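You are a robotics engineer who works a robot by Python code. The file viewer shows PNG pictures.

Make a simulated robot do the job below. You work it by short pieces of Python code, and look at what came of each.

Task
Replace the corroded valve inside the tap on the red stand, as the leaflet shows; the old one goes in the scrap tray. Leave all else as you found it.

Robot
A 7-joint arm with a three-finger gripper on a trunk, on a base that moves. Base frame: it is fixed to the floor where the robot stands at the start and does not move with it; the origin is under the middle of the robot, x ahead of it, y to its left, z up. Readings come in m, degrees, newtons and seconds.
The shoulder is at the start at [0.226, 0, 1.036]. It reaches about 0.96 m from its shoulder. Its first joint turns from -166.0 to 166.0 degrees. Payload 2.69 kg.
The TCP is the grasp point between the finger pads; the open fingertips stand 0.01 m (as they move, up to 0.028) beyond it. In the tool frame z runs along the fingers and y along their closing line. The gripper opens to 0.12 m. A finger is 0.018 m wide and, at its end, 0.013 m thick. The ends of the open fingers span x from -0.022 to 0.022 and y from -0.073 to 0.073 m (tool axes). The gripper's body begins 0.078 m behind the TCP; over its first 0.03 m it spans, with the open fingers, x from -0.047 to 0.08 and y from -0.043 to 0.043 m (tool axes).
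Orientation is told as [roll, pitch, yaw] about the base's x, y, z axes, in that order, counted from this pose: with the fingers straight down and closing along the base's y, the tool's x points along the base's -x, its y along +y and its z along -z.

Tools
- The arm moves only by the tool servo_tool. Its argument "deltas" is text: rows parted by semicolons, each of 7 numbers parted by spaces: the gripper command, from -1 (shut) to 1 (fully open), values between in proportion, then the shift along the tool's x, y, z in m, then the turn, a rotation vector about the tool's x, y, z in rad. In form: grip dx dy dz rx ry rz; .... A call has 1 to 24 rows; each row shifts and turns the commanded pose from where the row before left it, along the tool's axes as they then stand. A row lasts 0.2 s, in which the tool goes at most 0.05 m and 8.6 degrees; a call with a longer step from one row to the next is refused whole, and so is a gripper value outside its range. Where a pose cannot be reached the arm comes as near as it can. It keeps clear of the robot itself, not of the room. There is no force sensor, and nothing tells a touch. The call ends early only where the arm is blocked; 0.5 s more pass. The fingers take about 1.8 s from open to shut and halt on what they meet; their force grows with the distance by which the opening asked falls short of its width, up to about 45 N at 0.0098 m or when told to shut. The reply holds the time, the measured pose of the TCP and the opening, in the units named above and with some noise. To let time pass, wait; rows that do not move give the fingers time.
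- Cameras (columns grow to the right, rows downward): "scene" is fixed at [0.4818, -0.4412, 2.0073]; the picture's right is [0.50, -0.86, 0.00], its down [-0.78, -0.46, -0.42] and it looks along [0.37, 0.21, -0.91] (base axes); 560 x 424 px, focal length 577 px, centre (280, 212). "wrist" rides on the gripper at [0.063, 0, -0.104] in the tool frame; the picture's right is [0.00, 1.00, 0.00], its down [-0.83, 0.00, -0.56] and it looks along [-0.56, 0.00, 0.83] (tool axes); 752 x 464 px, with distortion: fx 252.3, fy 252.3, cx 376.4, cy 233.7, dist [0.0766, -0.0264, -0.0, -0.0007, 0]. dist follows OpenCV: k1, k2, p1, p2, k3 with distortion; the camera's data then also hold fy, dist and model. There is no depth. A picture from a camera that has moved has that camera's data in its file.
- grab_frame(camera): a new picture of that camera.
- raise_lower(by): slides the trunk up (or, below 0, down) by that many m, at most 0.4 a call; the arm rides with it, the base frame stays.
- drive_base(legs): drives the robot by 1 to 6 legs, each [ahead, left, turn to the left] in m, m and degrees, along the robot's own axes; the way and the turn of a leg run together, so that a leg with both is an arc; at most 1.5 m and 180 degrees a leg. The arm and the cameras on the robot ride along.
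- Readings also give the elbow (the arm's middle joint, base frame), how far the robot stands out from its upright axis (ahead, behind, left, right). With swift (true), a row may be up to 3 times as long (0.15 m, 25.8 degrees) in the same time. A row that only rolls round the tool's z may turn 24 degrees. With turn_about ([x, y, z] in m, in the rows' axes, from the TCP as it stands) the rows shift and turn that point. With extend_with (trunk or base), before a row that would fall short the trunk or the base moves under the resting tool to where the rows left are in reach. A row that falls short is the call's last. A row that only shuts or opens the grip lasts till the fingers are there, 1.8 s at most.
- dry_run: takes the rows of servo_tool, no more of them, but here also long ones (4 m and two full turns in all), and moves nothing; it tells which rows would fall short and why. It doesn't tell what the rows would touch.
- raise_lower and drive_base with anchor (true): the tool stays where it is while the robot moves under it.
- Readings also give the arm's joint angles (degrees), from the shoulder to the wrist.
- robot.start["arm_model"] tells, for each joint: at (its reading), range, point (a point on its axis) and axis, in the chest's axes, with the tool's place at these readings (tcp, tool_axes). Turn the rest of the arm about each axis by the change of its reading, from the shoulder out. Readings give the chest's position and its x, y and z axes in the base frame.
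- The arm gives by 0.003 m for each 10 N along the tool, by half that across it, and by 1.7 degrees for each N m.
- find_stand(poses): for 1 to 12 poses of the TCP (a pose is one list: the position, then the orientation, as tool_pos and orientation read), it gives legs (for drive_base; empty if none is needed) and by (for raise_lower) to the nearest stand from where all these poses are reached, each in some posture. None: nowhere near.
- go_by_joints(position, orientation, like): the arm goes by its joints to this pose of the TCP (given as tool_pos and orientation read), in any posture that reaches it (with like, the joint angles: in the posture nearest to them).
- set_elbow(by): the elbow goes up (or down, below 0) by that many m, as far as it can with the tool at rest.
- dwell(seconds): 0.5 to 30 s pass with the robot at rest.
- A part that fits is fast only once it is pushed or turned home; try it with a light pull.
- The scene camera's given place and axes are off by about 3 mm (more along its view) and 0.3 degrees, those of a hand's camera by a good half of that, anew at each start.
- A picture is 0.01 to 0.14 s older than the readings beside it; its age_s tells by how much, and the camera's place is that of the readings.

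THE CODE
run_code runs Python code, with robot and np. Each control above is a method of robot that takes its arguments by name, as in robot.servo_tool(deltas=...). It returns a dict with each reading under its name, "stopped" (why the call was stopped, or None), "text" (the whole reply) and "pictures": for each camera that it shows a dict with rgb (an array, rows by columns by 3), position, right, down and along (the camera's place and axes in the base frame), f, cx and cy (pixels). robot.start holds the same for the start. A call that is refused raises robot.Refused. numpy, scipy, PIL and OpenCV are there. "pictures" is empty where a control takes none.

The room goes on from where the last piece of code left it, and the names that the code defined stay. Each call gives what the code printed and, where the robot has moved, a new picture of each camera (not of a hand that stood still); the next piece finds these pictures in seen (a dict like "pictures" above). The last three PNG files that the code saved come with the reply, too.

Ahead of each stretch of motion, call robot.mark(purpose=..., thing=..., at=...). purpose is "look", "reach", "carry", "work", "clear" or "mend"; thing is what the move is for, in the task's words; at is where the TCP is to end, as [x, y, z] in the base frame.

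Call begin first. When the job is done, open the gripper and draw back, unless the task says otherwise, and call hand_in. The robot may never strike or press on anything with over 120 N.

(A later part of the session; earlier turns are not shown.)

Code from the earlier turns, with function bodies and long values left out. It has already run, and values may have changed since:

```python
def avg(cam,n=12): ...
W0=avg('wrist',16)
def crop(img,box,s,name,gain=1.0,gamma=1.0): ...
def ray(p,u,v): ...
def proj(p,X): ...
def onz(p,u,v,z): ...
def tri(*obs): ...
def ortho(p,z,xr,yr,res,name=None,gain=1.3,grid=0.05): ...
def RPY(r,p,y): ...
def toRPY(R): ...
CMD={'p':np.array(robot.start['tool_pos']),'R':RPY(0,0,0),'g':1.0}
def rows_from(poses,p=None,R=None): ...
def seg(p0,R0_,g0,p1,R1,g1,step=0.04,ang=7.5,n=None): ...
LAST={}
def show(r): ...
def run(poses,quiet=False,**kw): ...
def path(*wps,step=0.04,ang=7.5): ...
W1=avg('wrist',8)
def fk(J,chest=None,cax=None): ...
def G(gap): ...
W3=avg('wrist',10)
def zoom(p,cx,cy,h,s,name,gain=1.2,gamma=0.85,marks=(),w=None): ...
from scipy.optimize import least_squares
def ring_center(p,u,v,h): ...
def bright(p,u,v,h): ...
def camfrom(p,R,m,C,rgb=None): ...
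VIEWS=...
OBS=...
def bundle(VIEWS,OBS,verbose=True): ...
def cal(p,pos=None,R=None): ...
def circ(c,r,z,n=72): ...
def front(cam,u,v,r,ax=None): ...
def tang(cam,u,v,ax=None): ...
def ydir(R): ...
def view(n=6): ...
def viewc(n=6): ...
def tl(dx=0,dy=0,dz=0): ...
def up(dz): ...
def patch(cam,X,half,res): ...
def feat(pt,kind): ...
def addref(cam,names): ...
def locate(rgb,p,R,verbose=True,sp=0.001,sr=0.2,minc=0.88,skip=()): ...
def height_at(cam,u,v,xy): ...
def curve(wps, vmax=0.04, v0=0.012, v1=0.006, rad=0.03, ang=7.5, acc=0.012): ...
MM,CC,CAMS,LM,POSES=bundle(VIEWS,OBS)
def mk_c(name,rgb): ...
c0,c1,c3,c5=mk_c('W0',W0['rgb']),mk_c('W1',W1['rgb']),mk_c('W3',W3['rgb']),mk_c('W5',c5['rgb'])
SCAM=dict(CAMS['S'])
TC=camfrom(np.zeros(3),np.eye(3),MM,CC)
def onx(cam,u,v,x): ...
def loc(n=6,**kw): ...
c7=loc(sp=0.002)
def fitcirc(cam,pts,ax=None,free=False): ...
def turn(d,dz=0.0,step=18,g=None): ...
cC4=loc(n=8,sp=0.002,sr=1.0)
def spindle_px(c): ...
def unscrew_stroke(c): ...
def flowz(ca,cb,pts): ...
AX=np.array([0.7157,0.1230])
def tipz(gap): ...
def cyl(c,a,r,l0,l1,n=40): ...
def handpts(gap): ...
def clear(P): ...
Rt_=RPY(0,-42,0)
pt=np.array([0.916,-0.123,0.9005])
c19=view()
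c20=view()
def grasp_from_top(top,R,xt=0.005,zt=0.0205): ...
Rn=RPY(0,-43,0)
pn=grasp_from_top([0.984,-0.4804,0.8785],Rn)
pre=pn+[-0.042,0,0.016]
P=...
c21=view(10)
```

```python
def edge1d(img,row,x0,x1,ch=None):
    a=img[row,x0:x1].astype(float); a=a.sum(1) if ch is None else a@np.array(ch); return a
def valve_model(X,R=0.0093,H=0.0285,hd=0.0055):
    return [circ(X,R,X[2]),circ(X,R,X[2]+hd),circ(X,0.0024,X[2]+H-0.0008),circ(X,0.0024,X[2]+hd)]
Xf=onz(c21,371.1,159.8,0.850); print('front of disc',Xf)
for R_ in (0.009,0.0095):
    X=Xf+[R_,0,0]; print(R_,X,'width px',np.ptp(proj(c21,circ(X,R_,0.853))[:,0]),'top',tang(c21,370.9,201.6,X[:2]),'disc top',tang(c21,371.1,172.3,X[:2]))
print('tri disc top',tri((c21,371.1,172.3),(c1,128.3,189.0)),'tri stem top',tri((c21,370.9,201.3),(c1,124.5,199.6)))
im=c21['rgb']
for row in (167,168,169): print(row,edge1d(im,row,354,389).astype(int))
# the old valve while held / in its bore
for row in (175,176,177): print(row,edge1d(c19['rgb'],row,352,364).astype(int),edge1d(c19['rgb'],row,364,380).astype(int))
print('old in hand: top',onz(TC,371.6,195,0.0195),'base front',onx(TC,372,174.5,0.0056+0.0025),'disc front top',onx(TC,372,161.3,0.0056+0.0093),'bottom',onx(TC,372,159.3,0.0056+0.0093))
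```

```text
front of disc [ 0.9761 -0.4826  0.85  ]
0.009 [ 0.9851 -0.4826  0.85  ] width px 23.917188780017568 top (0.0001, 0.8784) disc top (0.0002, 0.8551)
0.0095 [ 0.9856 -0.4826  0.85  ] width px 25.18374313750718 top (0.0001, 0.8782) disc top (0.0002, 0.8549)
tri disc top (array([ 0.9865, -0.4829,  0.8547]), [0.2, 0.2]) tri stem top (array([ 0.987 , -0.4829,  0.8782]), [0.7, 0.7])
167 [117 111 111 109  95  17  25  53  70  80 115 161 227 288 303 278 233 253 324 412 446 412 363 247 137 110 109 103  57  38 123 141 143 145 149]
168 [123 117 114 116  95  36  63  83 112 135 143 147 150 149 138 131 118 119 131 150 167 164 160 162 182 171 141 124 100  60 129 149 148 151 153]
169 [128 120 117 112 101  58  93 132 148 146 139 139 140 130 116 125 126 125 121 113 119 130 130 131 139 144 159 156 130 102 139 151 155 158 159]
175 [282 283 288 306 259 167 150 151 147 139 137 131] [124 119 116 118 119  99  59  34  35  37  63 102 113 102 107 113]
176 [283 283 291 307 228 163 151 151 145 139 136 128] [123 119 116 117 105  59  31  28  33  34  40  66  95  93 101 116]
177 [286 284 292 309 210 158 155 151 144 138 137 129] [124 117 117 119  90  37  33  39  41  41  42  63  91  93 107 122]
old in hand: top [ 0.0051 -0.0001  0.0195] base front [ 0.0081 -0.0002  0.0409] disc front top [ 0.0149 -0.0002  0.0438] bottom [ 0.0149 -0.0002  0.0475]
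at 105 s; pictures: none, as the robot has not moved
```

```python
CMD['p']=np.array(LAST['r']['tool_pos'])
NVt=np.array([0.9858,-0.4827,0.8783])
pn=grasp_from_top(NVt,RPY(*LAST['r']['orientation'])); print(pn)
P=curve([(pn+[-0.02,0,0.007],None,G(0.018)),(pn,None,G(0.016))],vmax=0.02); print(clear(P))
robot.mark(purpose='reach',thing='new valve',at=pn.tolist())
r=run(P)
c22=view(10); zoom(c22,372,180,45,12,'a.png',1.6,marks=[proj(c22,q) for q in valve_model(np.r_[NVt[:2],0.85],0.0095,0.0283,0.005)])
im=c22['rgb']
for row in range(160,168): print(row,edge1d(im,row,351,361).astype(int),edge1d(im,row,383,392).astype(int))
```

```text
[ 0.9756 -0.4826  0.8968]
{'bluecap': 0.01, 'lever': 0.008, 'conn': 0.014, 'pin': 0.048, 'spring': 0.031, 'back': 0.011, 'shelf': 0.025}
t 106.3 pos [0.976, -0.4827, 0.8974] ori [0.3, -43.1, -0.6] gap 0.016 stopped None
   err mm [ 0.4274 -0.0893  0.6435] cmd [ 0.9756 -0.4826  0.8968] [  0. -43.   0.] g -0.733
   J [-0.7, 98.6, 96.7, 73.7, 122.1, 74.8, 101.1] elbow [0.6728, -0.1518, 1.0885] trunk [-0.614, -0.001]
a.png origin 327 135 scale 12
160 [ 98  95  93  93  91  93  96  99 101  97] [110 109 114 117 110  45  29  49  64]
161 [103 101  99  99  96  95  96 103 104 100] [108 109 116 121 113  43  45  51  61]
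162 [106 104 103 103 101 100 104 107 106 106] [111 113 116 126 115  44  49  53  54]
163 [109 107 106 106 106 104 109 109 106 106] [113 113 116 124 116  44  52  56  53]
164 [108 106 106 109 106 103 103 109 106 109] [116 115 118 124 116  41  58  59  54]
165 [110 109 106 109 109 103 100 109 107 106] [115 115 118 124 116  42  63  65  56]
166 [107 107 104 106 104 100 100 106 103 103] [117 116 116 123 114  39  61  69  58]
167 [106 106 104 106 106 103 104 110 107 108] [117 117 117 127 116  38  64  70  59]
at 106 s; pictures: scene, wrist, a.png
```

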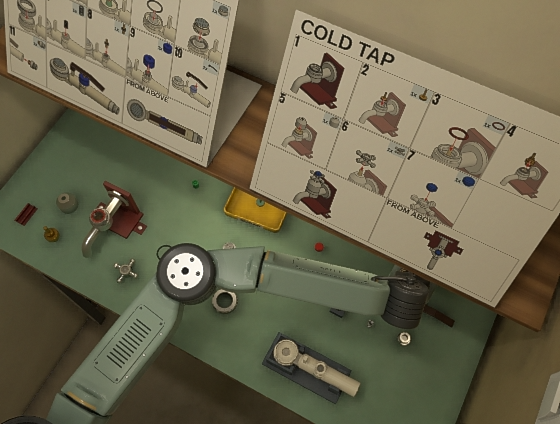

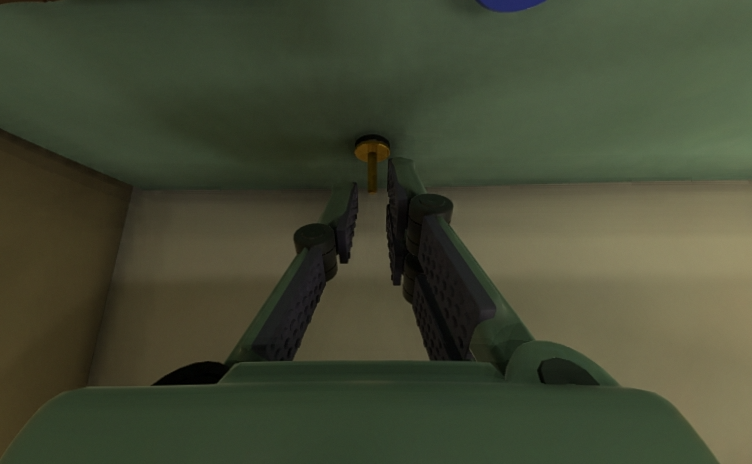

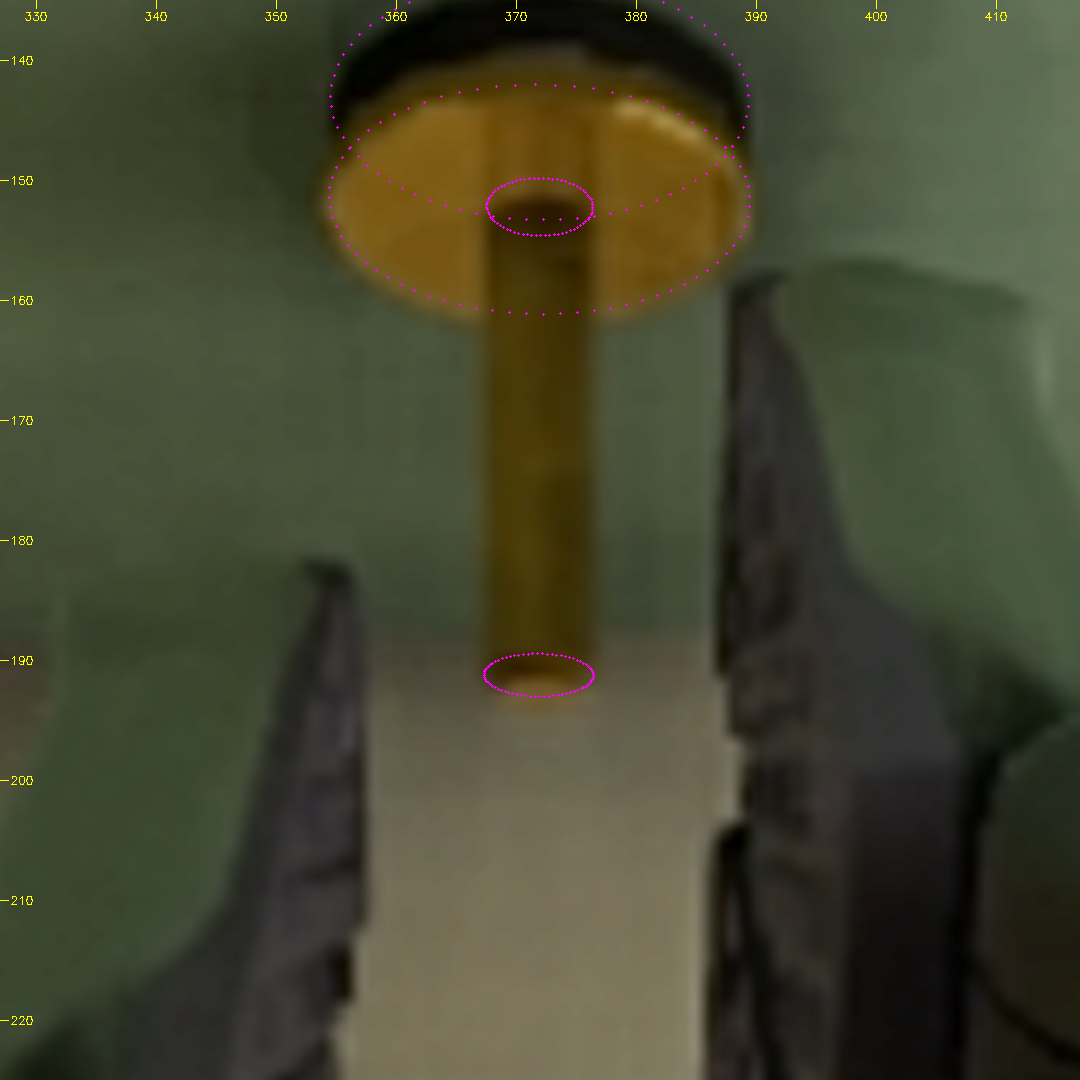

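```python
def subedge(a):
    d=np.abs(np.diff(a)); k=d.argmax(); lo,hi=max(k-1,0),min(k+2,len(d)); return (d[lo:hi]*np.arange(lo,hi)).sum()/d[lo:hi].sum()+0.5
def fit_valve(rgb,upv,X0,verbose=True):
    im=rgb.astype(float); f=(im[...,0]-im[...,1])/(im.sum(2)+20); L=im.sum(2)
    u=np.array(upv); e1=np.array([0,1.,0]); e1=e1-u*(e1@u); e1/=np.linalg.norm(e1); e2=np.cross(u,e1)
    t=np.linspace(0,2*np.pi,360)
    def ring(X,r,h): return proj(TC,X+u*h+r*(np.outer(np.cos(t),e1)+np.outer(np.sin(t),e2)))
    Q=ring(X0,0.0095,0.0045); row=int(round(Q[Q[:,0].argmin(),1])); l0=int(Q[:,0].min()); r0=int(Q[:,0].max())
    le=l0-4+subedge(f[row-1:row+2,l0-4:l0+6].mean(0)); re=r0-4+subedge(f[row-1:row+2,r0-4:r0+6].mean(0))
    col=int(round(Q[:,0].mean())); b0=int(ring(X0,0.0095,0.0003)[:,1].min())
    be=b0-4+subedge(L[b0-4:b0+4,col-2:col+3].mean(1))
    t0=int(ring(X0,0.0018,0.0283)[:,1].max()); te=t0-3+subedge(f[t0-3:t0+5,col-1:col+2].mean(1))
    def res(x):
        X=X0+x; Q=ring(X,0.0095,0.0045); return [Q[:,0].min()-le,Q[:,0].max()-re,ring(X,0.0095,0.0003)[:,1].min()-be,ring(X,0.0018,0.0283)[:,1].max()-te]
    s=least_squares(res,np.zeros(3),x_scale=1e-3); X=X0+s.x
    if verbose: print('edges',le,re,be,te,'res',np.round(s.fun,2),'base',X,'top',X+u*0.0283)
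    return X
Rm=RPY(*LAST['r']['orientation']); pm=np.array(LAST['r']['tool_pos'])
X0=Rm.T@(np.r_[NVt[:2],0.85]-pm); print('pred base',X0,'top',X0+Rm[2]*0.0283)
Xb=fit_valve(c22['rgb'],Rm[2],X0)
print('tri',tri((c21,371.1,172.3),(c22,372.0,152.8)),tri((c21,370.9,201.3),(c22,371.9,192.7)))
```

```text
pred base [ 0.0252 -0.0001  0.0413] top [ 0.0059 -0.      0.0206]
edges 353.5106801503572 389.4269856053756 133.8245382585752 191.47585079288137 res [ 0.92 -0.93 -0.5   0.53] base [ 0.0244 -0.0004  0.0455] top [ 0.0051 -0.0003  0.0249]
tri (array([ 0.992 , -0.4829,  0.8516]), [0.1, 0.1]) (array([ 0.9972, -0.483 ,  0.8737]), [0.1, 0.1])
at 106 s; pictures: none, as the robot has not moved
```

```python
def blackwidth(rgb,rows,x0,x1):
    out=[]
    for row in rows:
        a=rgb[row,x0:x1].astype(float).sum(1); bgL=a[:3].mean(); bgR=a[-3:].mean()
        k=np.nonzero(a<0.6*min(bgL,bgR))[0]
        if len(k)==0: continue
        i,j=k[0],k[-1]; dl=a[i:i+2].min(); dr=a[j-1:j+1].min()
        L=x0+i+1.5-np.clip((bgL-a[i-2:i+2])/(bgL-dl),0,1).sum(); R=x0+j-1.5+np.clip((bgR-a[j-1:j+3])/(bgR-dr),0,1).sum()
        out.append((row,round(L,2),round(R,2),round(R-L,2)))
    return out
print(blackwidth(c22['rgb'],range(139,148),349,395)); print(blackwidth(c21['rgb'],range(164,170),353,389))
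for c in (c22,c21):
    Q=proj(c,circ(NVt,0.0095,0.8515)); print(Q[:,0].min(),Q[:,0].max(),np.ptp(Q[:,0]),Q[Q[:,0].argmin(),1],proj(c,circ(NVt,0.0095,0.850))[:,1].min())
print(c22['rgb'][128:140,370:375].astype(int).sum(2).mean(1), c21['rgb'][155:165,369:374].astype(int).sum(2).mean(1))
```

```text
[(139, np.float64(356.12), np.float64(386.85), np.float64(30.72)), (140, np.float64(355.5), np.float64(387.77), np.float64(32.27)), (141, np.float64(355.35), np.float64(388.38), np.float64(33.02)), (142, np.float64(354.96), np.float64(388.79), np.float64(33.83)), (143, np.float64(354.64), np.float64(389.03), np.float64(34.39)), (144, np.float64(354.47), np.float64(388.9), np.float64(34.43)), (145, np.float64(354.69), np.float64(389.36), np.float64(34.67)), (146, np.float64(354.74), np.float64(389.62), np.float64(34.88))]
[(164, np.float64(359.18), np.float64(382.74), np.float64(23.55)), (165, np.float64(358.64), np.float64(383.48), np.float64(24.84)), (166, np.float64(358.32), np.float64(383.58), np.float64(25.26)), (167, np.float64(358.27), np.float64(383.58), np.float64(25.31)), (168, np.float64(358.41), np.float64(383.32), np.float64(24.91)), (169, np.float64(358.43), np.float64(359.97), np.float64(1.54))]
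354.4849124070316 389.37304404823385 34.88813164120228 145.49042606772326 133.0780950749986
358.72266569061736 383.84349540447937 25.12082971386201 167.67638286470202 159.9335721797403
[100.8  94.4  88.8  80.6  79.   81.6  35.6   8.4  10.6   9.8   9.2  43.2] [132.6 120.8 112.8 110.8 113.2  42.8   7.4  13.4  12.8  30.8]
at 106 s; pictures: none, as the robot has not moved
```

```python
r=run(path((tl(0.0003,-0.0001),None,G(0.010),{'n':1}),(None,None,-1,{'n':1})))
c23=view(10); Rgrab=RPY(*r['orientation']); zoom(c23,372,170,45,10,'a.png',1.8)
print(blackwidth(c23['rgb'],range(142,148),349,395),c23['rgb'][128:140,370:375].astype(int).sum(2).mean(1))
if r['finger_gap']>0.002:
    q=CMD['p']+[-0.022,0,0.022]
    robot.mark(purpose='carry',thing='new valve',at=q.tolist())
    r=run(curve([(up(0.01)+[-0.002,0,0],),(q,)],vmax=0.015,v1=0.012))
    c24=view(10); zoom(c24,372,170,45,10,'b.png',1.8)
    print(blackwidth(c24['rgb'],range(142,148),349,395),c24['rgb'][128:140,370:375].astype(int).sum(2).mean(1))
```

```text
t 107.7 pos [0.9759, -0.4829, 0.8975] ori [0.2, -42.9, -0.5] gap 0.0051 stopped None
   err mm [ 0.5468 -0.1893  0.9481] cmd [ 0.9754 -0.4827  0.8966] [  0. -43.   0.] g -1.0
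   J [-0.7, 98.6, 96.6, 73.6, 121.9, 74.7, 101.3] elbow [0.6728, -0.1518, 1.0885] trunk [-0.614, -0.001]
a.png origin 327 125 scale 10
[(142, np.float64(355.43), np.float64(388.99), np.float64(33.56)), (143, np.float64(355.13), np.float64(389.35), np.float64(34.23)), (144, np.float64(354.82), np.float64(389.56), np.float64(34.73)), (145, np.float64(354.59), np.float64(389.64), np.float64(35.05)), (146, np.float64(354.63), np.float64(389.63), np.float64(35.0)), (147, np.float64(355.1), np.float64(356.23), np.float64(1.13))] [106.8 102.4  96.   87.8  85.2  86.8  50.4  14.    9.2  11.8  11.8   9.4]
t 108.8 pos [0.9526, -0.484, 0.9215] ori [0.2, -42.9, -0.5] gap 0.0051 stopped None
   err mm [-0.7532 -1.2893  2.9481] cmd [ 0.9534 -0.4827  0.9186] [  0. -43.   0.] g -1.0
   J [-2.2, 101.2, 95.2, 78.7, 120.3, 77.9, 99.2] elbow [0.6708, -0.1422, 1.105] trunk [-0.614, -0.001]
b.png origin 327 125 scale 10
[(142, np.float64(355.66), np.float64(388.72), np.float64(33.06)), (143, np.float64(355.28), np.float64(389.13), np.float64(33.86)), (144, np.float64(354.97), np.float64(389.44), np.float64(34.47)), (145, np.float64(354.83), np.float64(389.58), np.float64(34.74)), (146, np.float64(354.57), np.float64(389.47), np.float64(34.89)), (147, np.float64(354.79), np.float64(389.46), np.float64(34.67))] [139.6 139.6 140.8 140.4 142.  146.4  94.6  37.6  25.4  28.   28.   23.6]
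at 109 s; pictures: scene, wrist, a.png, b.png
```

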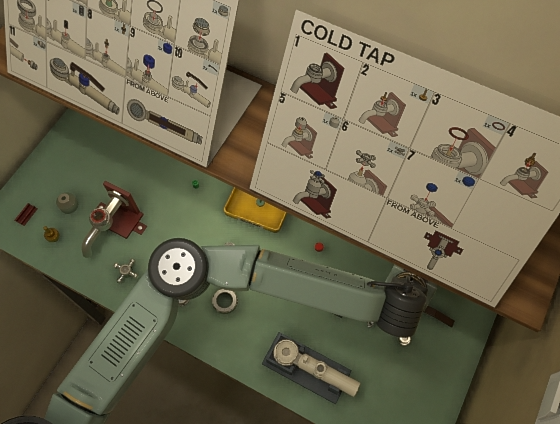

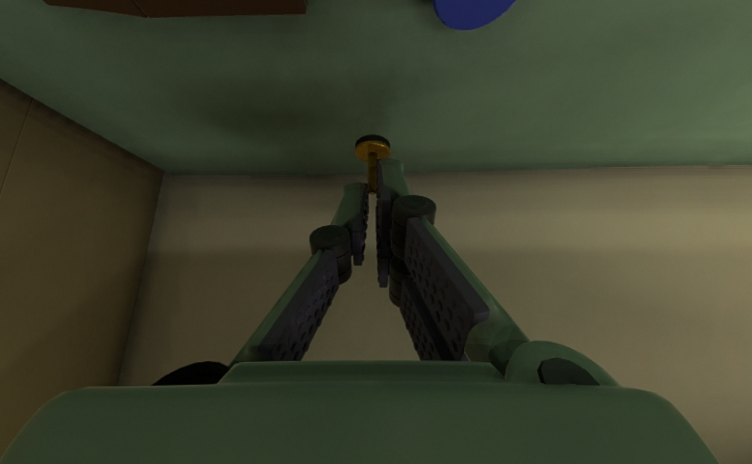

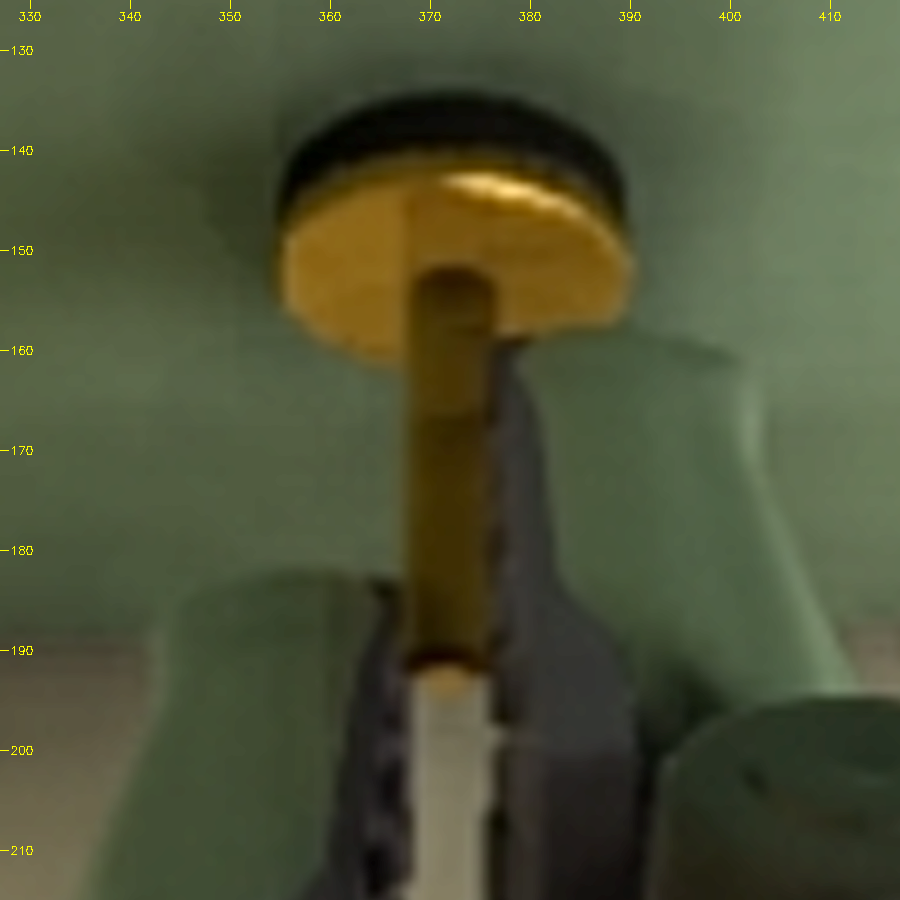

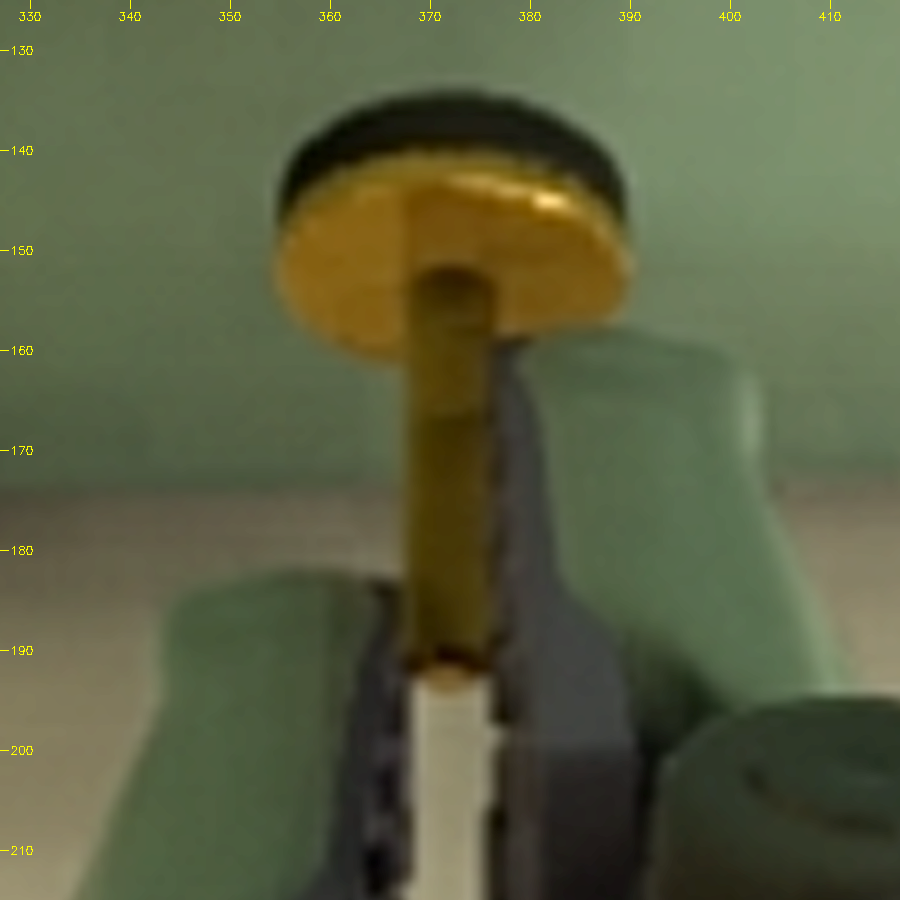

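```python
VB=np.array([0.0246,0.0001,0.0413]); VU=np.array([-np.sin(np.radians(42.9)),0,-np.cos(np.radians(42.9))])
Ri=RPY(0,-43,10)
def tcp_for_base(X,R): return np.array(X)-R@VB
CMD['p']=np.array([0.9531,-0.4834,0.9203])
pi_=tcp_for_base([AX[0],AX[1],0.951],Ri); print(pi_)
P=curve([([0.915,-0.468,0.952],),([0.81,-0.24,0.99],RPY(0,-43,3)),(pi_+[0.008,-0.07,0.022],RPY(0,-43,9)),(pi_+[0,0,0.016],Ri),(pi_,Ri)],rad=0.04,vmax=0.04)
print(len(P),clear(P),robot.dry_run(deltas=rows_from(P))['text'])
for p,R,g in P: print((p+R@VB).round(3),end=' ')
```

```text
[0.7057 0.1211 0.998 ]
21 {'stand': 0.054, 'tap': 0.016, 'sprayer': 0.03, 'bluecap': 0.026, 'lever': 0.028, 'conn': 0.04, 'spring': 0.055, 'back': 0.044, 'shelf': 0.02} every row is in reach
[ 0.953 -0.479  0.882] [ 0.934 -0.47   0.897] [ 0.914 -0.443  0.909] [ 0.898 -0.408  0.915] [ 0.881 -0.372  0.921] [ 0.865 -0.337  0.927] [ 0.849 -0.302  0.933] [ 0.833 -0.266  0.938] [ 0.818 -0.23   0.944] [ 0.805 -0.193  0.948] [ 0.793 -0.156  0.952] [ 0.78  -0.119  0.955] [ 0.768 -0.082  0.959] [ 0.756 -0.044  0.963] [ 0.744 -0.007  0.967] [0.731 0.03  0.971] [0.723 0.065 0.971] [0.719 0.093 0.97 ] [0.717 0.114 0.968] [0.716 0.123 0.959] [0.716 0.123 0.951]
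at 109 s; pictures: scene, wrist
```

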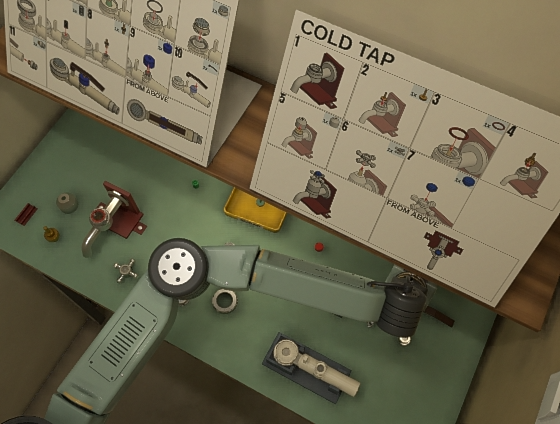

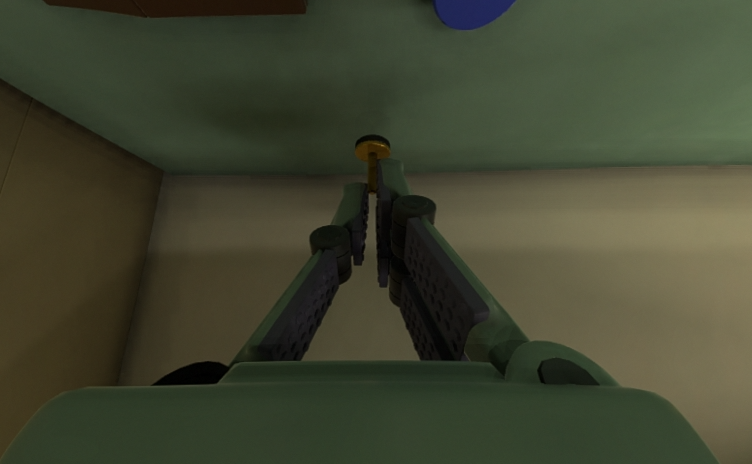

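```python
robot.mark(purpose='carry',thing='new valve',at=pi_.tolist())
r=run(P)
def locr(n=8,**kw):
    r=LAST['r']; return locate(avg('wrist',n)['rgb'],np.array(r['tool_pos']),RPY(*r['orientation']),**kw)
c25=locr(10,minc=0.8)
rings=[(0.0105,0.941),(0.0143,0.942),(0.0205,0.9326)]
zoom(c25,372,140,60,9,'a.png',1.2,marks=[proj(c25,circ(AX,*q)) for q in rings],w=70)
print('valve base',c25['tp']+c25['tR']@VB)
s=avg('scene',10); SCAM['rgb']=s['rgb']; zoom(SCAM,97,213,20,20,'b.png',1.5)
```

```text
t 113.3 pos [0.7115, 0.1239, 0.9993] ori [0.0, -43.0, 9.5] gap 0.0051 stopped None
   err mm [5.8033 2.7654 1.3179] cmd [0.7057 0.1211 0.998 ] [ -0. -43.  10.] g -1.0
   J [-104.9, 86.1, 63.2, 133.2, 100.4, 77.8, 142.5] elbow [0.2514, 0.2354, 1.0269] trunk [-0.614, -0.001]
loc [0.7118 0.123  0.9982] [  0.08 -43.06   9.42] d mm [ 0.3 -0.9 -1.1] [('baseBR', 1.0, 0.1), ('topR', 0.98, 0.1)]
a.png origin 302 80 scale 9
valve base [0.7218 0.1248 0.9512]
b.png origin 77 193 scale 20
at 113 s; pictures: scene, wrist, a.png, b.png
```

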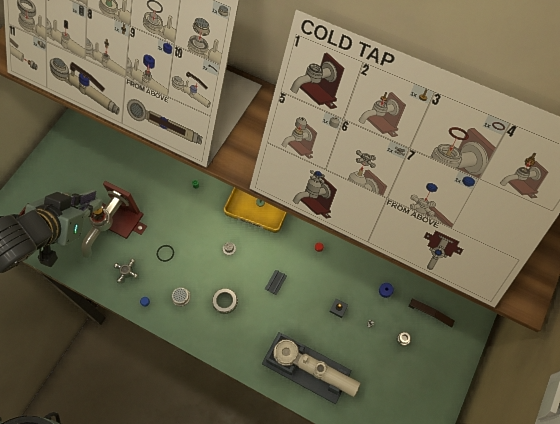

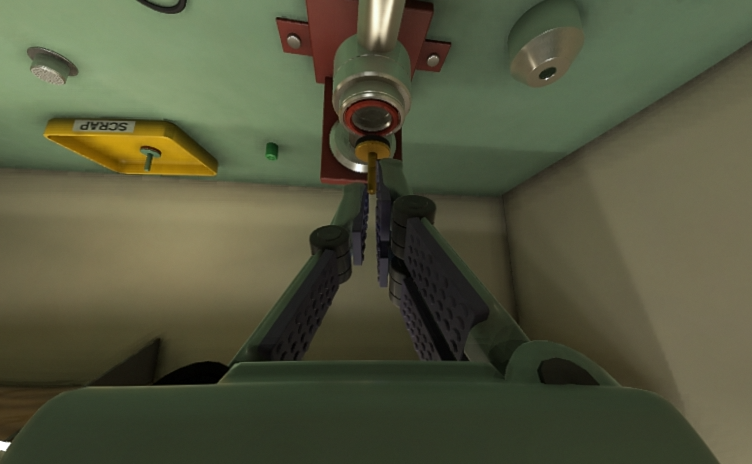

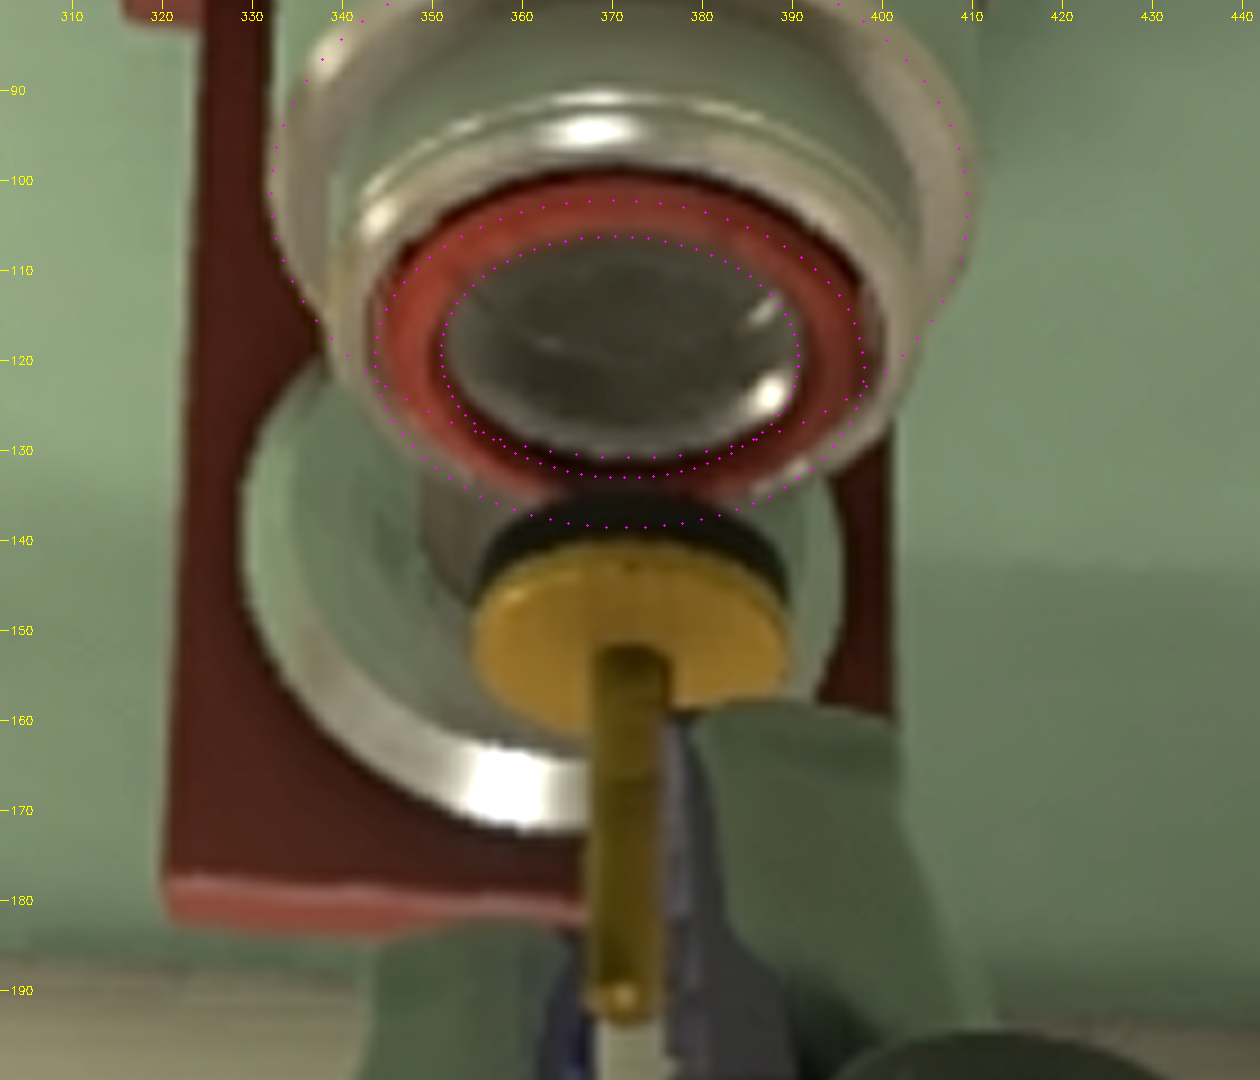

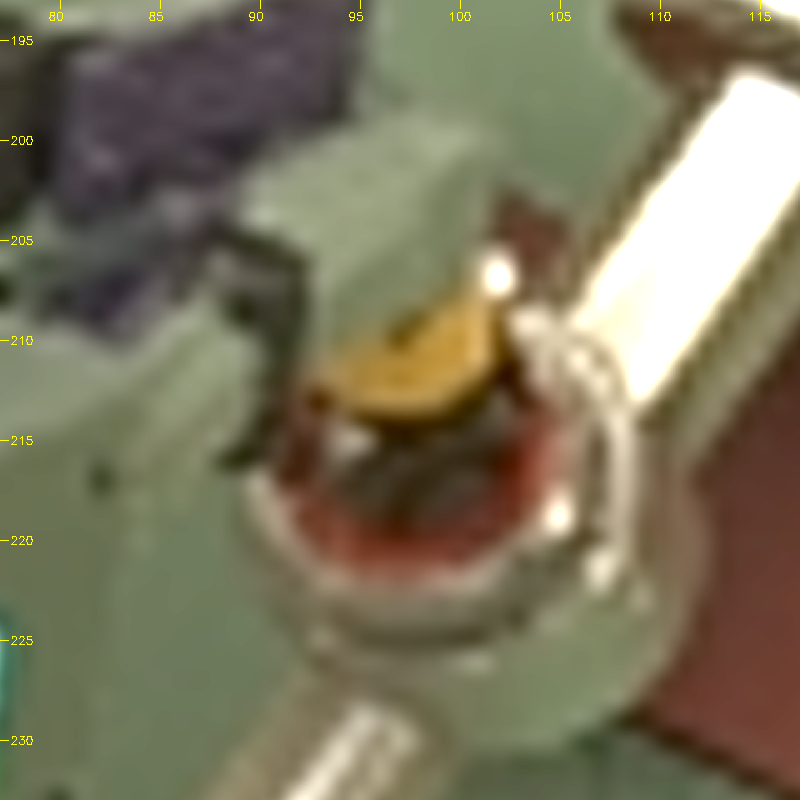

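```python
mk=[(proj(c25,LM[k]),(255,0,255)) for k in ['bolt','baseFR','baseBR','earF','earB','topFR','topBR','topBL','topFL']]
zoom(c25,365,45,45,7,'a.png',1.4,marks=mk,w=95)
zoom(c7,405,180,32,12,'b.png',1.3)
zoom(cC4,400,80,75,6,'c.png',1.4,w=100,marks=[(proj(cC4,LM[k]),(255,0,255)) for k in ['bolt','baseFR','baseBR','earF','earB','topFR','topBR','topBL','topFL']])
```

```text
a.png origin 270 0 scale 7
b.png origin 373 148 scale 12
c.png origin 300 5 scale 6
at 113 s; pictures: a.png, b.png, c.png
```

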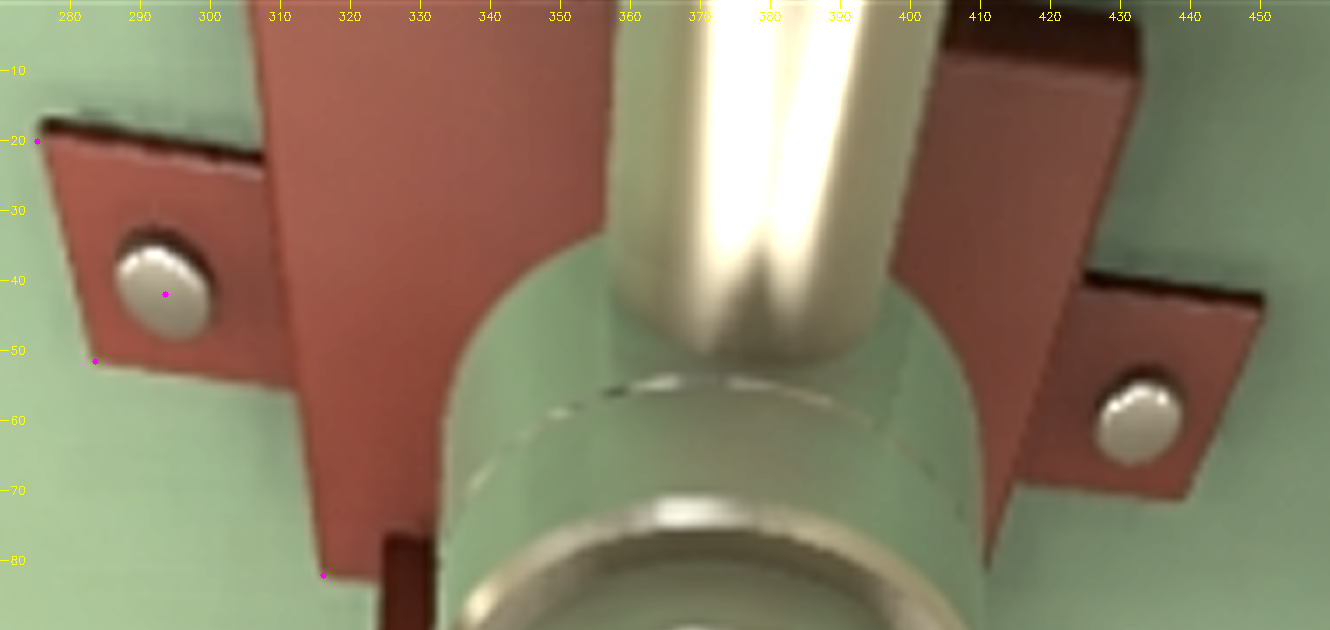

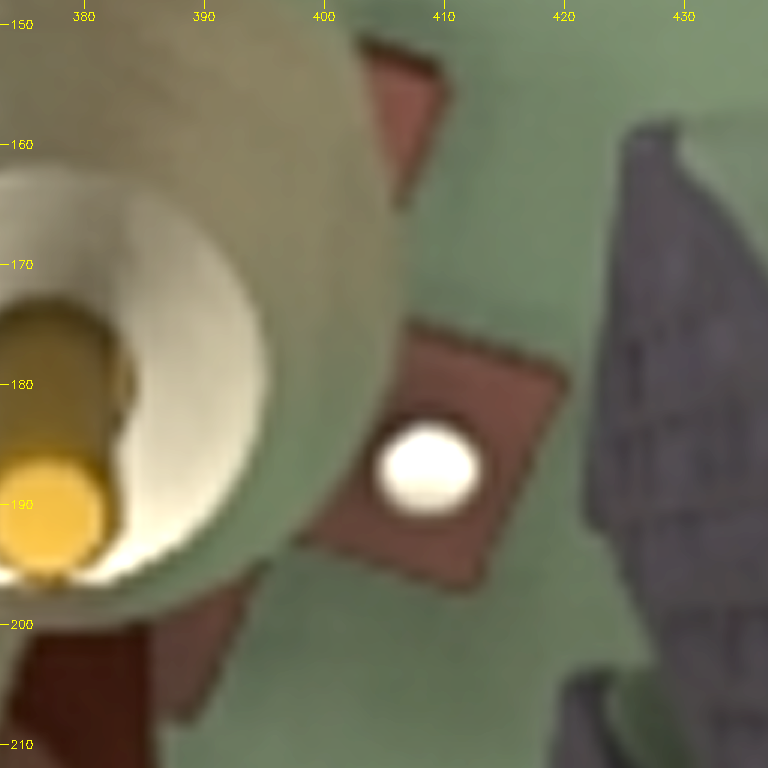

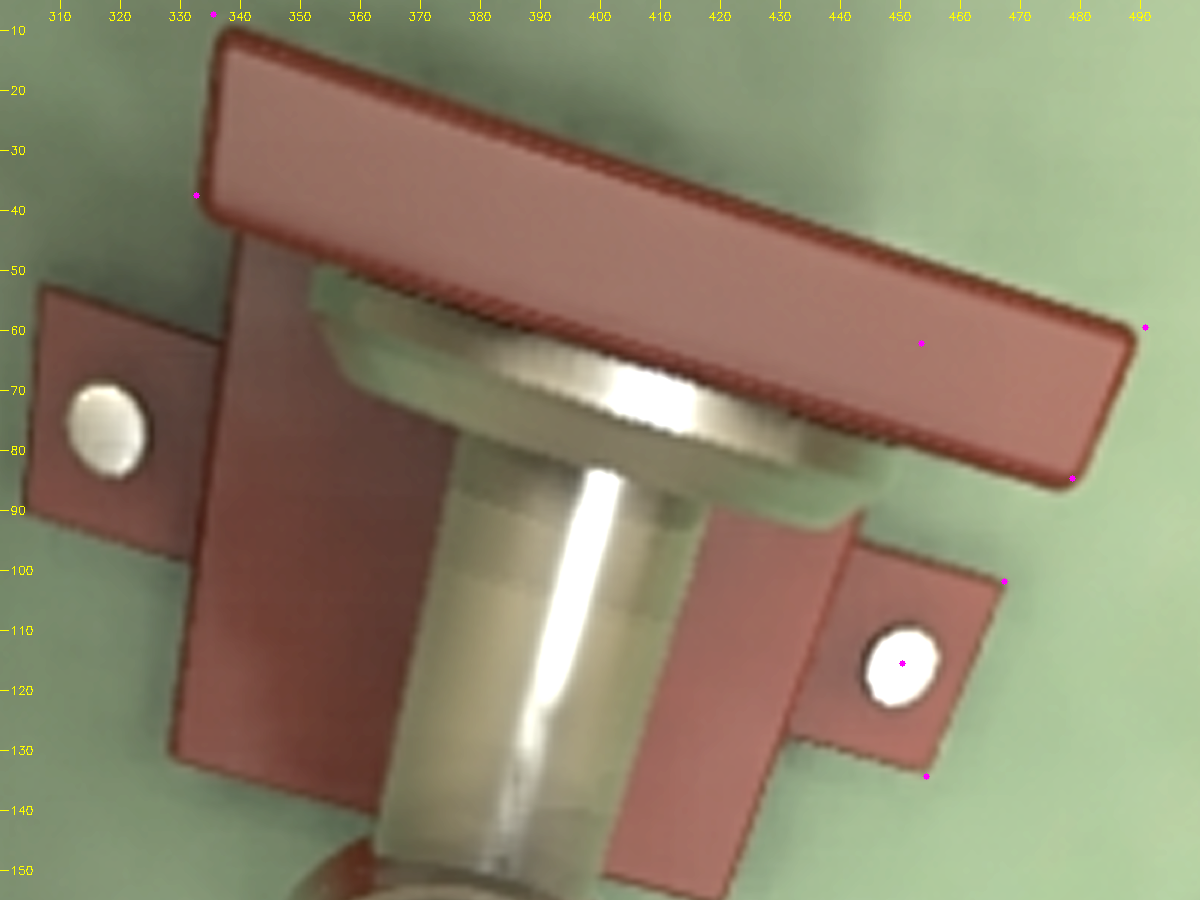

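```python
VIEWS['W25']=(np.array([0.7115,0.1239,0.9993]),RPY(0,-43.0,9.5))
VIEWS['W7']=(np.array([0.7175,0.1218,1.0225]),RPY(0,0.4,19.8))
VIEWS['WC']=(np.array([0.716,0.1243,0.9718]),RPY(-0.1,-0.3,-163.8))
def addobs(v,**kw):
    for k,uv in kw.items(): OBS.setdefault(k,{})[v]=uv
addobs('W25',bolt=(293.3,41.5),earF=(275.8,19.0),earB=(283.0,51.8),baseBR=(315.8,82.4),boltL=(432.8,60.2),earLF=(450.8,44.3),earLB=(439.0,71.5),baseFL=(433.2,11.0),topFR=(320.0,177.4),topBR=(320.6,182.3))
addobs('W7',boltL=(408.6,187.1),earLF=(420.6,179.2),earLB=(412.6,197.6),baseFL=(411.0,155.2),bolt=(318.4,158.5),baseFR=(336.7,130.3),baseBR=(324,189.2),oring=ring_center(c7,241,107,28))
addobs('WC',bolt=(450.2,116.0),earB=(467.6,102.3),earF=(454.3,133.8),boltL=(317.8,76.7),earLB=(306.3,52.0),earLF=(303.7,90.2),baseFL=(328.0,131.2),topFR=(478.5,87.0),topBR=(489.8,60),topBL=(336.8,8.5),topFL=(333,40.5),oring=ring_center(cC4,523,165,28))
addobs('W1',boltL=(502.3,97.6),earLF=(514.3,87.8),earLB=(505.6,103.9))
MM2,CC2,CAMS2,LM2,POSES2=bundle(VIEWS,OBS)
c25b=dict(CAMS2['W25'],rgb=c25['rgb']); p25,R25=POSES2['W25']; print(p25,toRPY(R25),'valve base',p25+R25@VB)
print('ring outer',fitcirc(c25b,[(342.8,116.5),(399.8,119.5),(371,98.5),(351,103),(392,105),(351,130.3),(391,131)],free=True))
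print('ring inner',fitcirc(c25b,[(351.3,118),(391.2,119),(371,106.3),(358,109),(385,109.7),(357,126.5),(371,130.8),(385,127.7)],free=True))
print('shoulder',fitcirc(c25b,[(331.6,100),(410.8,101),(371,73.5),(340,82),(402,82)],free=True))
```

```text
cost 26.878894522994237 mount [ 0.0621  0.002  -0.1017] [-0.0514 -0.0776 -0.3093] scene [-0.0017 -0.0007  0.0001] [-0.0742  0.1999 -0.0478] tips [0.0098 0.0274 0.0001]
W0 [ 0.3563 -0.0931 -0.1175] [ 0.0022 -0.0095 -0.0144]
W1 [-0.2163  0.1203 -0.0517] [-0.0412  0.0445  0.0762]
W3 [0.0125 0.4175 0.1436] [ 0.047  -0.0677 -0.0057]
W5 [0.0587 0.2237 0.0531] [ 0.0335  0.0654 -0.0445]
W25 [ 0.1153 -0.1363 -0.4629] [-0.0213  0.0092 -0.0116]
W7 [-0.2371 -0.2684 -0.1308] [-0.0269  0.0168  0.0397]
WC [ 0.0111 -0.1842  0.6717] [-0.0013 -0.0208 -0.0503]
oring [ 0.7376 -0.0069  0.8495] [[-0.3, 0.1], [-0.5, -0.0], [0.1, 0.2], [0.2, -0.0], [-0.0, 0.3], [-0.2, 0.5]]
cap [0.7155 0.1234 1.004 ] [[0.0, -0.1], [-0.1, -0.0], [-0.4, -0.1]]
bolt [0.7578 0.0733 0.8542] [[-0.1, -0.0], [0.1, -0.0], [-0.0, 0.2], [0.3, 0.2], [0.0, 0.1], [-0.1, -0.0], [0.2, -0.2]]
baseFR [0.7231 0.0845 0.8561] [[0.2, 0.1], [-0.2, -0.2], [0.1, -0.0], [-0.3, 0.1], [0.1, -0.2]]
baseBR [0.7889 0.0869 0.8562] [[0.3, 0.2], [-0.1, 0.2], [0.3, -0.2], [0.3, -0.1], [0.0, -0.1], [-0.1, -0.1]]
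earF [0.7463 0.0634 0.8518] [[0.1, -0.5], [0.2, -0.0], [-0.4, -0.2], [-0.2, 0.1], [-0.4, 0.1], [0.0, -0.1]]
earB [0.7697 0.064  0.8517] [[0.1, 0.1], [-0.1, 0.1], [-0.2, -0.4], [0.2, -0.3], [0.2, -0.1], [0.1, -0.1]]
topFR [0.7791 0.0946 0.9464] [[0.3, 0.4], [-0.0, -0.4], [-0.5, 0.0], [-0.1, 0.1], [-0.1, -0.2], [0.0, -0.1]]
topBR [0.7885 0.0949 0.9462] [[-0.1, -0.2], [-0.1, 0.2], [0.1, 0.2], [-0.0, -0.0], [0.3, 0.0], [0.1, 0.1]]
topBL [0.7862 0.1576 0.9467] [[-0.3, 0.1], [0.3, 0.2], [-0.1, 0.0]]
topFL [0.7769 0.1573 0.9465] [[0.1, 0.1], [-0.1, 0.1], [0.1, -0.0]]
pin [ 0.8161 -0.3838  0.8735] [[0.2, -0.0], [0.1, 0.2], [-0.0, 0.1]]
redbtn [ 0.9131 -0.2851  0.8574] [[-0.0, -0.1], [-0.0, -0.0]]
hub [0.7159 0.1219 0.9965] [[0.0, 0.1], [0.5, 0.0]]
knobR [0.7167 0.0991 0.9857] [[0.2, 0.2], [0.3, 0.1], [0.0, -2.0]]
knobF [0.6911 0.1226 0.9864] [[0.1, -0.2], [-0.6, -0.0], [-0.2, 0.5]]
knobB [0.7416 0.125  0.9837] [[-0.0, -0.1], [-0.0, 0.0]]
knobL [0.7152 0.1487 0.9845] [[0.0, 0.1], [0.0, -0.1]]
green [0.9063 0.027  0.8638] [[-0.1, -0.0], [0.1, -0.1]]
boltL [0.7537 0.1772 0.8544] [[-0.1, -0.1], [0.4, -0.1], [-0.1, -0.0], [-0.2, 0.2]]
earLF [0.7419 0.1864 0.8519] [[-0.0, 0.1], [-0.0, 0.3], [0.1, 0.1], [0.1, -0.3]]
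earLB [0.7653 0.1874 0.8515] [[-0.1, 0.1], [0.0, -0.1], [-0.1, -0.0], [-0.1, -0.1]]
baseFL [0.72   0.1637 0.8562] [[0.1, 0.0], [-0.2, -0.1], [-0.0, -0.0]]
[-0.   0.2 -0.3 -0.1 -0.  -0.1 -0.1 -0.1  0.1 -0.  -0.1 -0.5  0.1  0.3  0.3 -0.3  0.2  0.3 -0.1  0.2  0.   0.3 -0.  -0.5]
[0.7116 0.1238 0.9988] [ -0.0267 -42.9874   9.5066] valve base [0.7216 0.1255 0.9519]
ring outer (array([ 0.0149,  0.9409, -0.0001,  0.0009]), array([0. , 0.5, 0.4, 0.3, 0.2, 0.2, 0.3]))
ring inner (array([ 0.0102,  0.9409, -0.0001,  0.001 ]), array([0.8, 0.7, 0.9, 0.1, 0.1, 0.3, 0.7, 0.1]))
shoulder (array([ 0.0211,  0.9331, -0.0001,  0.001 ]), array([0.2, 0.4, 1.2, 0.6, 1.1]))
at 113 s; pictures: none, as the robot has not moved
```

```python
MM,CC,CAMS,LM,POSES=MM2,CC2,CAMS2,LM2,POSES2
TC=camfrom(np.zeros(3),np.eye(3),MM,CC)
c0,c1,c3,c5=mk_c('W0',W0['rgb']),mk_c('W1',W1['rgb']),mk_c('W3',W3['rgb']),mk_c('W5',c5['rgb']); c7=mk_c('W7',c7['rgb']); cC4=mk_c('WC',cC4['rgb']); c25=mk_c('W25',c25['rgb']); SCAM=dict(CAMS['S'])
TRK={'oring':(LM['oring'],0.022,'l'),'ear':(np.array([0.7578,0.0690,0.8518]),0.015,'r'),'earL':(np.array([0.7535,0.183,0.8518]),0.015,'r'),'baseFR':(LM['baseFR'],0.008,'r'),'baseBR':(LM['baseBR'],0.005,'r'),'baseFL':(LM['baseFL'],0.005,'r'),
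     'topR':(np.array([0.7865,0.0955,0.9464]),0.006,'r'),'topL':(np.array([0.784,0.156,0.9466]),0.006,'r'),'green':(LM['green'],0.007,'r')}
REFS={k:[] for k in TRK}
addref(c3,['oring','ear','baseFR','baseBR','topR','topL','green']); addref(c1,['oring','ear','baseFR']); addref(c5,['ear','baseFR','baseBR','topR'])
addref(c7,['oring','ear','earL','baseFR','baseFL','topL']); addref(cC4,['oring','ear','earL','baseFL','topR','topL']); addref(c25,['ear','earL','baseFL','topR','green'])
AX=np.array([0.7156,0.1236])
d=np.array([0.7156,0.1239,0.9440])-(p25+R25@VB); print(d)
q=CMD['p']+d
robot.mark(purpose='carry',thing='new valve',at=q.tolist())
r=run(path((CMD['p']+d*[0.8,0.8,0.3],None,None,{'n':1}),(q,None,None,{'n':2})))
c26=locr(10,minc=0.8); print('valve base',c26['tp']+c26['tR']@VB)
rings=[(0.0102,0.9409),(0.0149,0.9409),(0.0211,0.9331)]
zoom(c26,372,140,45,12,'a.png',1.2,marks=[proj(c26,circ([0.7156,0.1239],*q)) for q in rings],w=50)
s=avg('scene',10); SCAM['rgb']=s['rgb']; zoom(SCAM,97,213,15,26,'b.png',1.5,marks=[proj(SCAM,circ(AX,0.0095,0.949))])
```

```text
[-0.006  -0.0016 -0.0079]
t 114.1 pos [0.7072, 0.1221, 0.9903] ori [-0.1, -43.0, 9.5] gap 0.0051 stopped None
   err mm [7.5305 2.5876 0.1707] cmd [0.6997 0.1195 0.9901] [ -0. -43.  10.] g -1.0
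   J [-106.1, 85.2, 64.0, 134.7, 101.1, 77.5, 142.4] elbow [0.2482, 0.234, 1.0191] trunk [-0.614, -0.001]
loc [0.7063 0.1217 0.9901] [ -0.08 -42.9    9.43] d mm [-0.9 -0.4 -0.2] [('ear', 0.99, 0.2), ('earL', 0.99, 0.6), ('baseBR', 1.0, 0.2), ('baseFL', 0.97, 4.9), ('topR', 0.99, 0.0), ('green', 0.98, 0.2)]
valve base [0.7162 0.1234 0.9431]
a.png origin 322 95 scale 12
b.png origin 82 198 scale 26
at 114 s; pictures: scene, wrist, a.png, b.png
```

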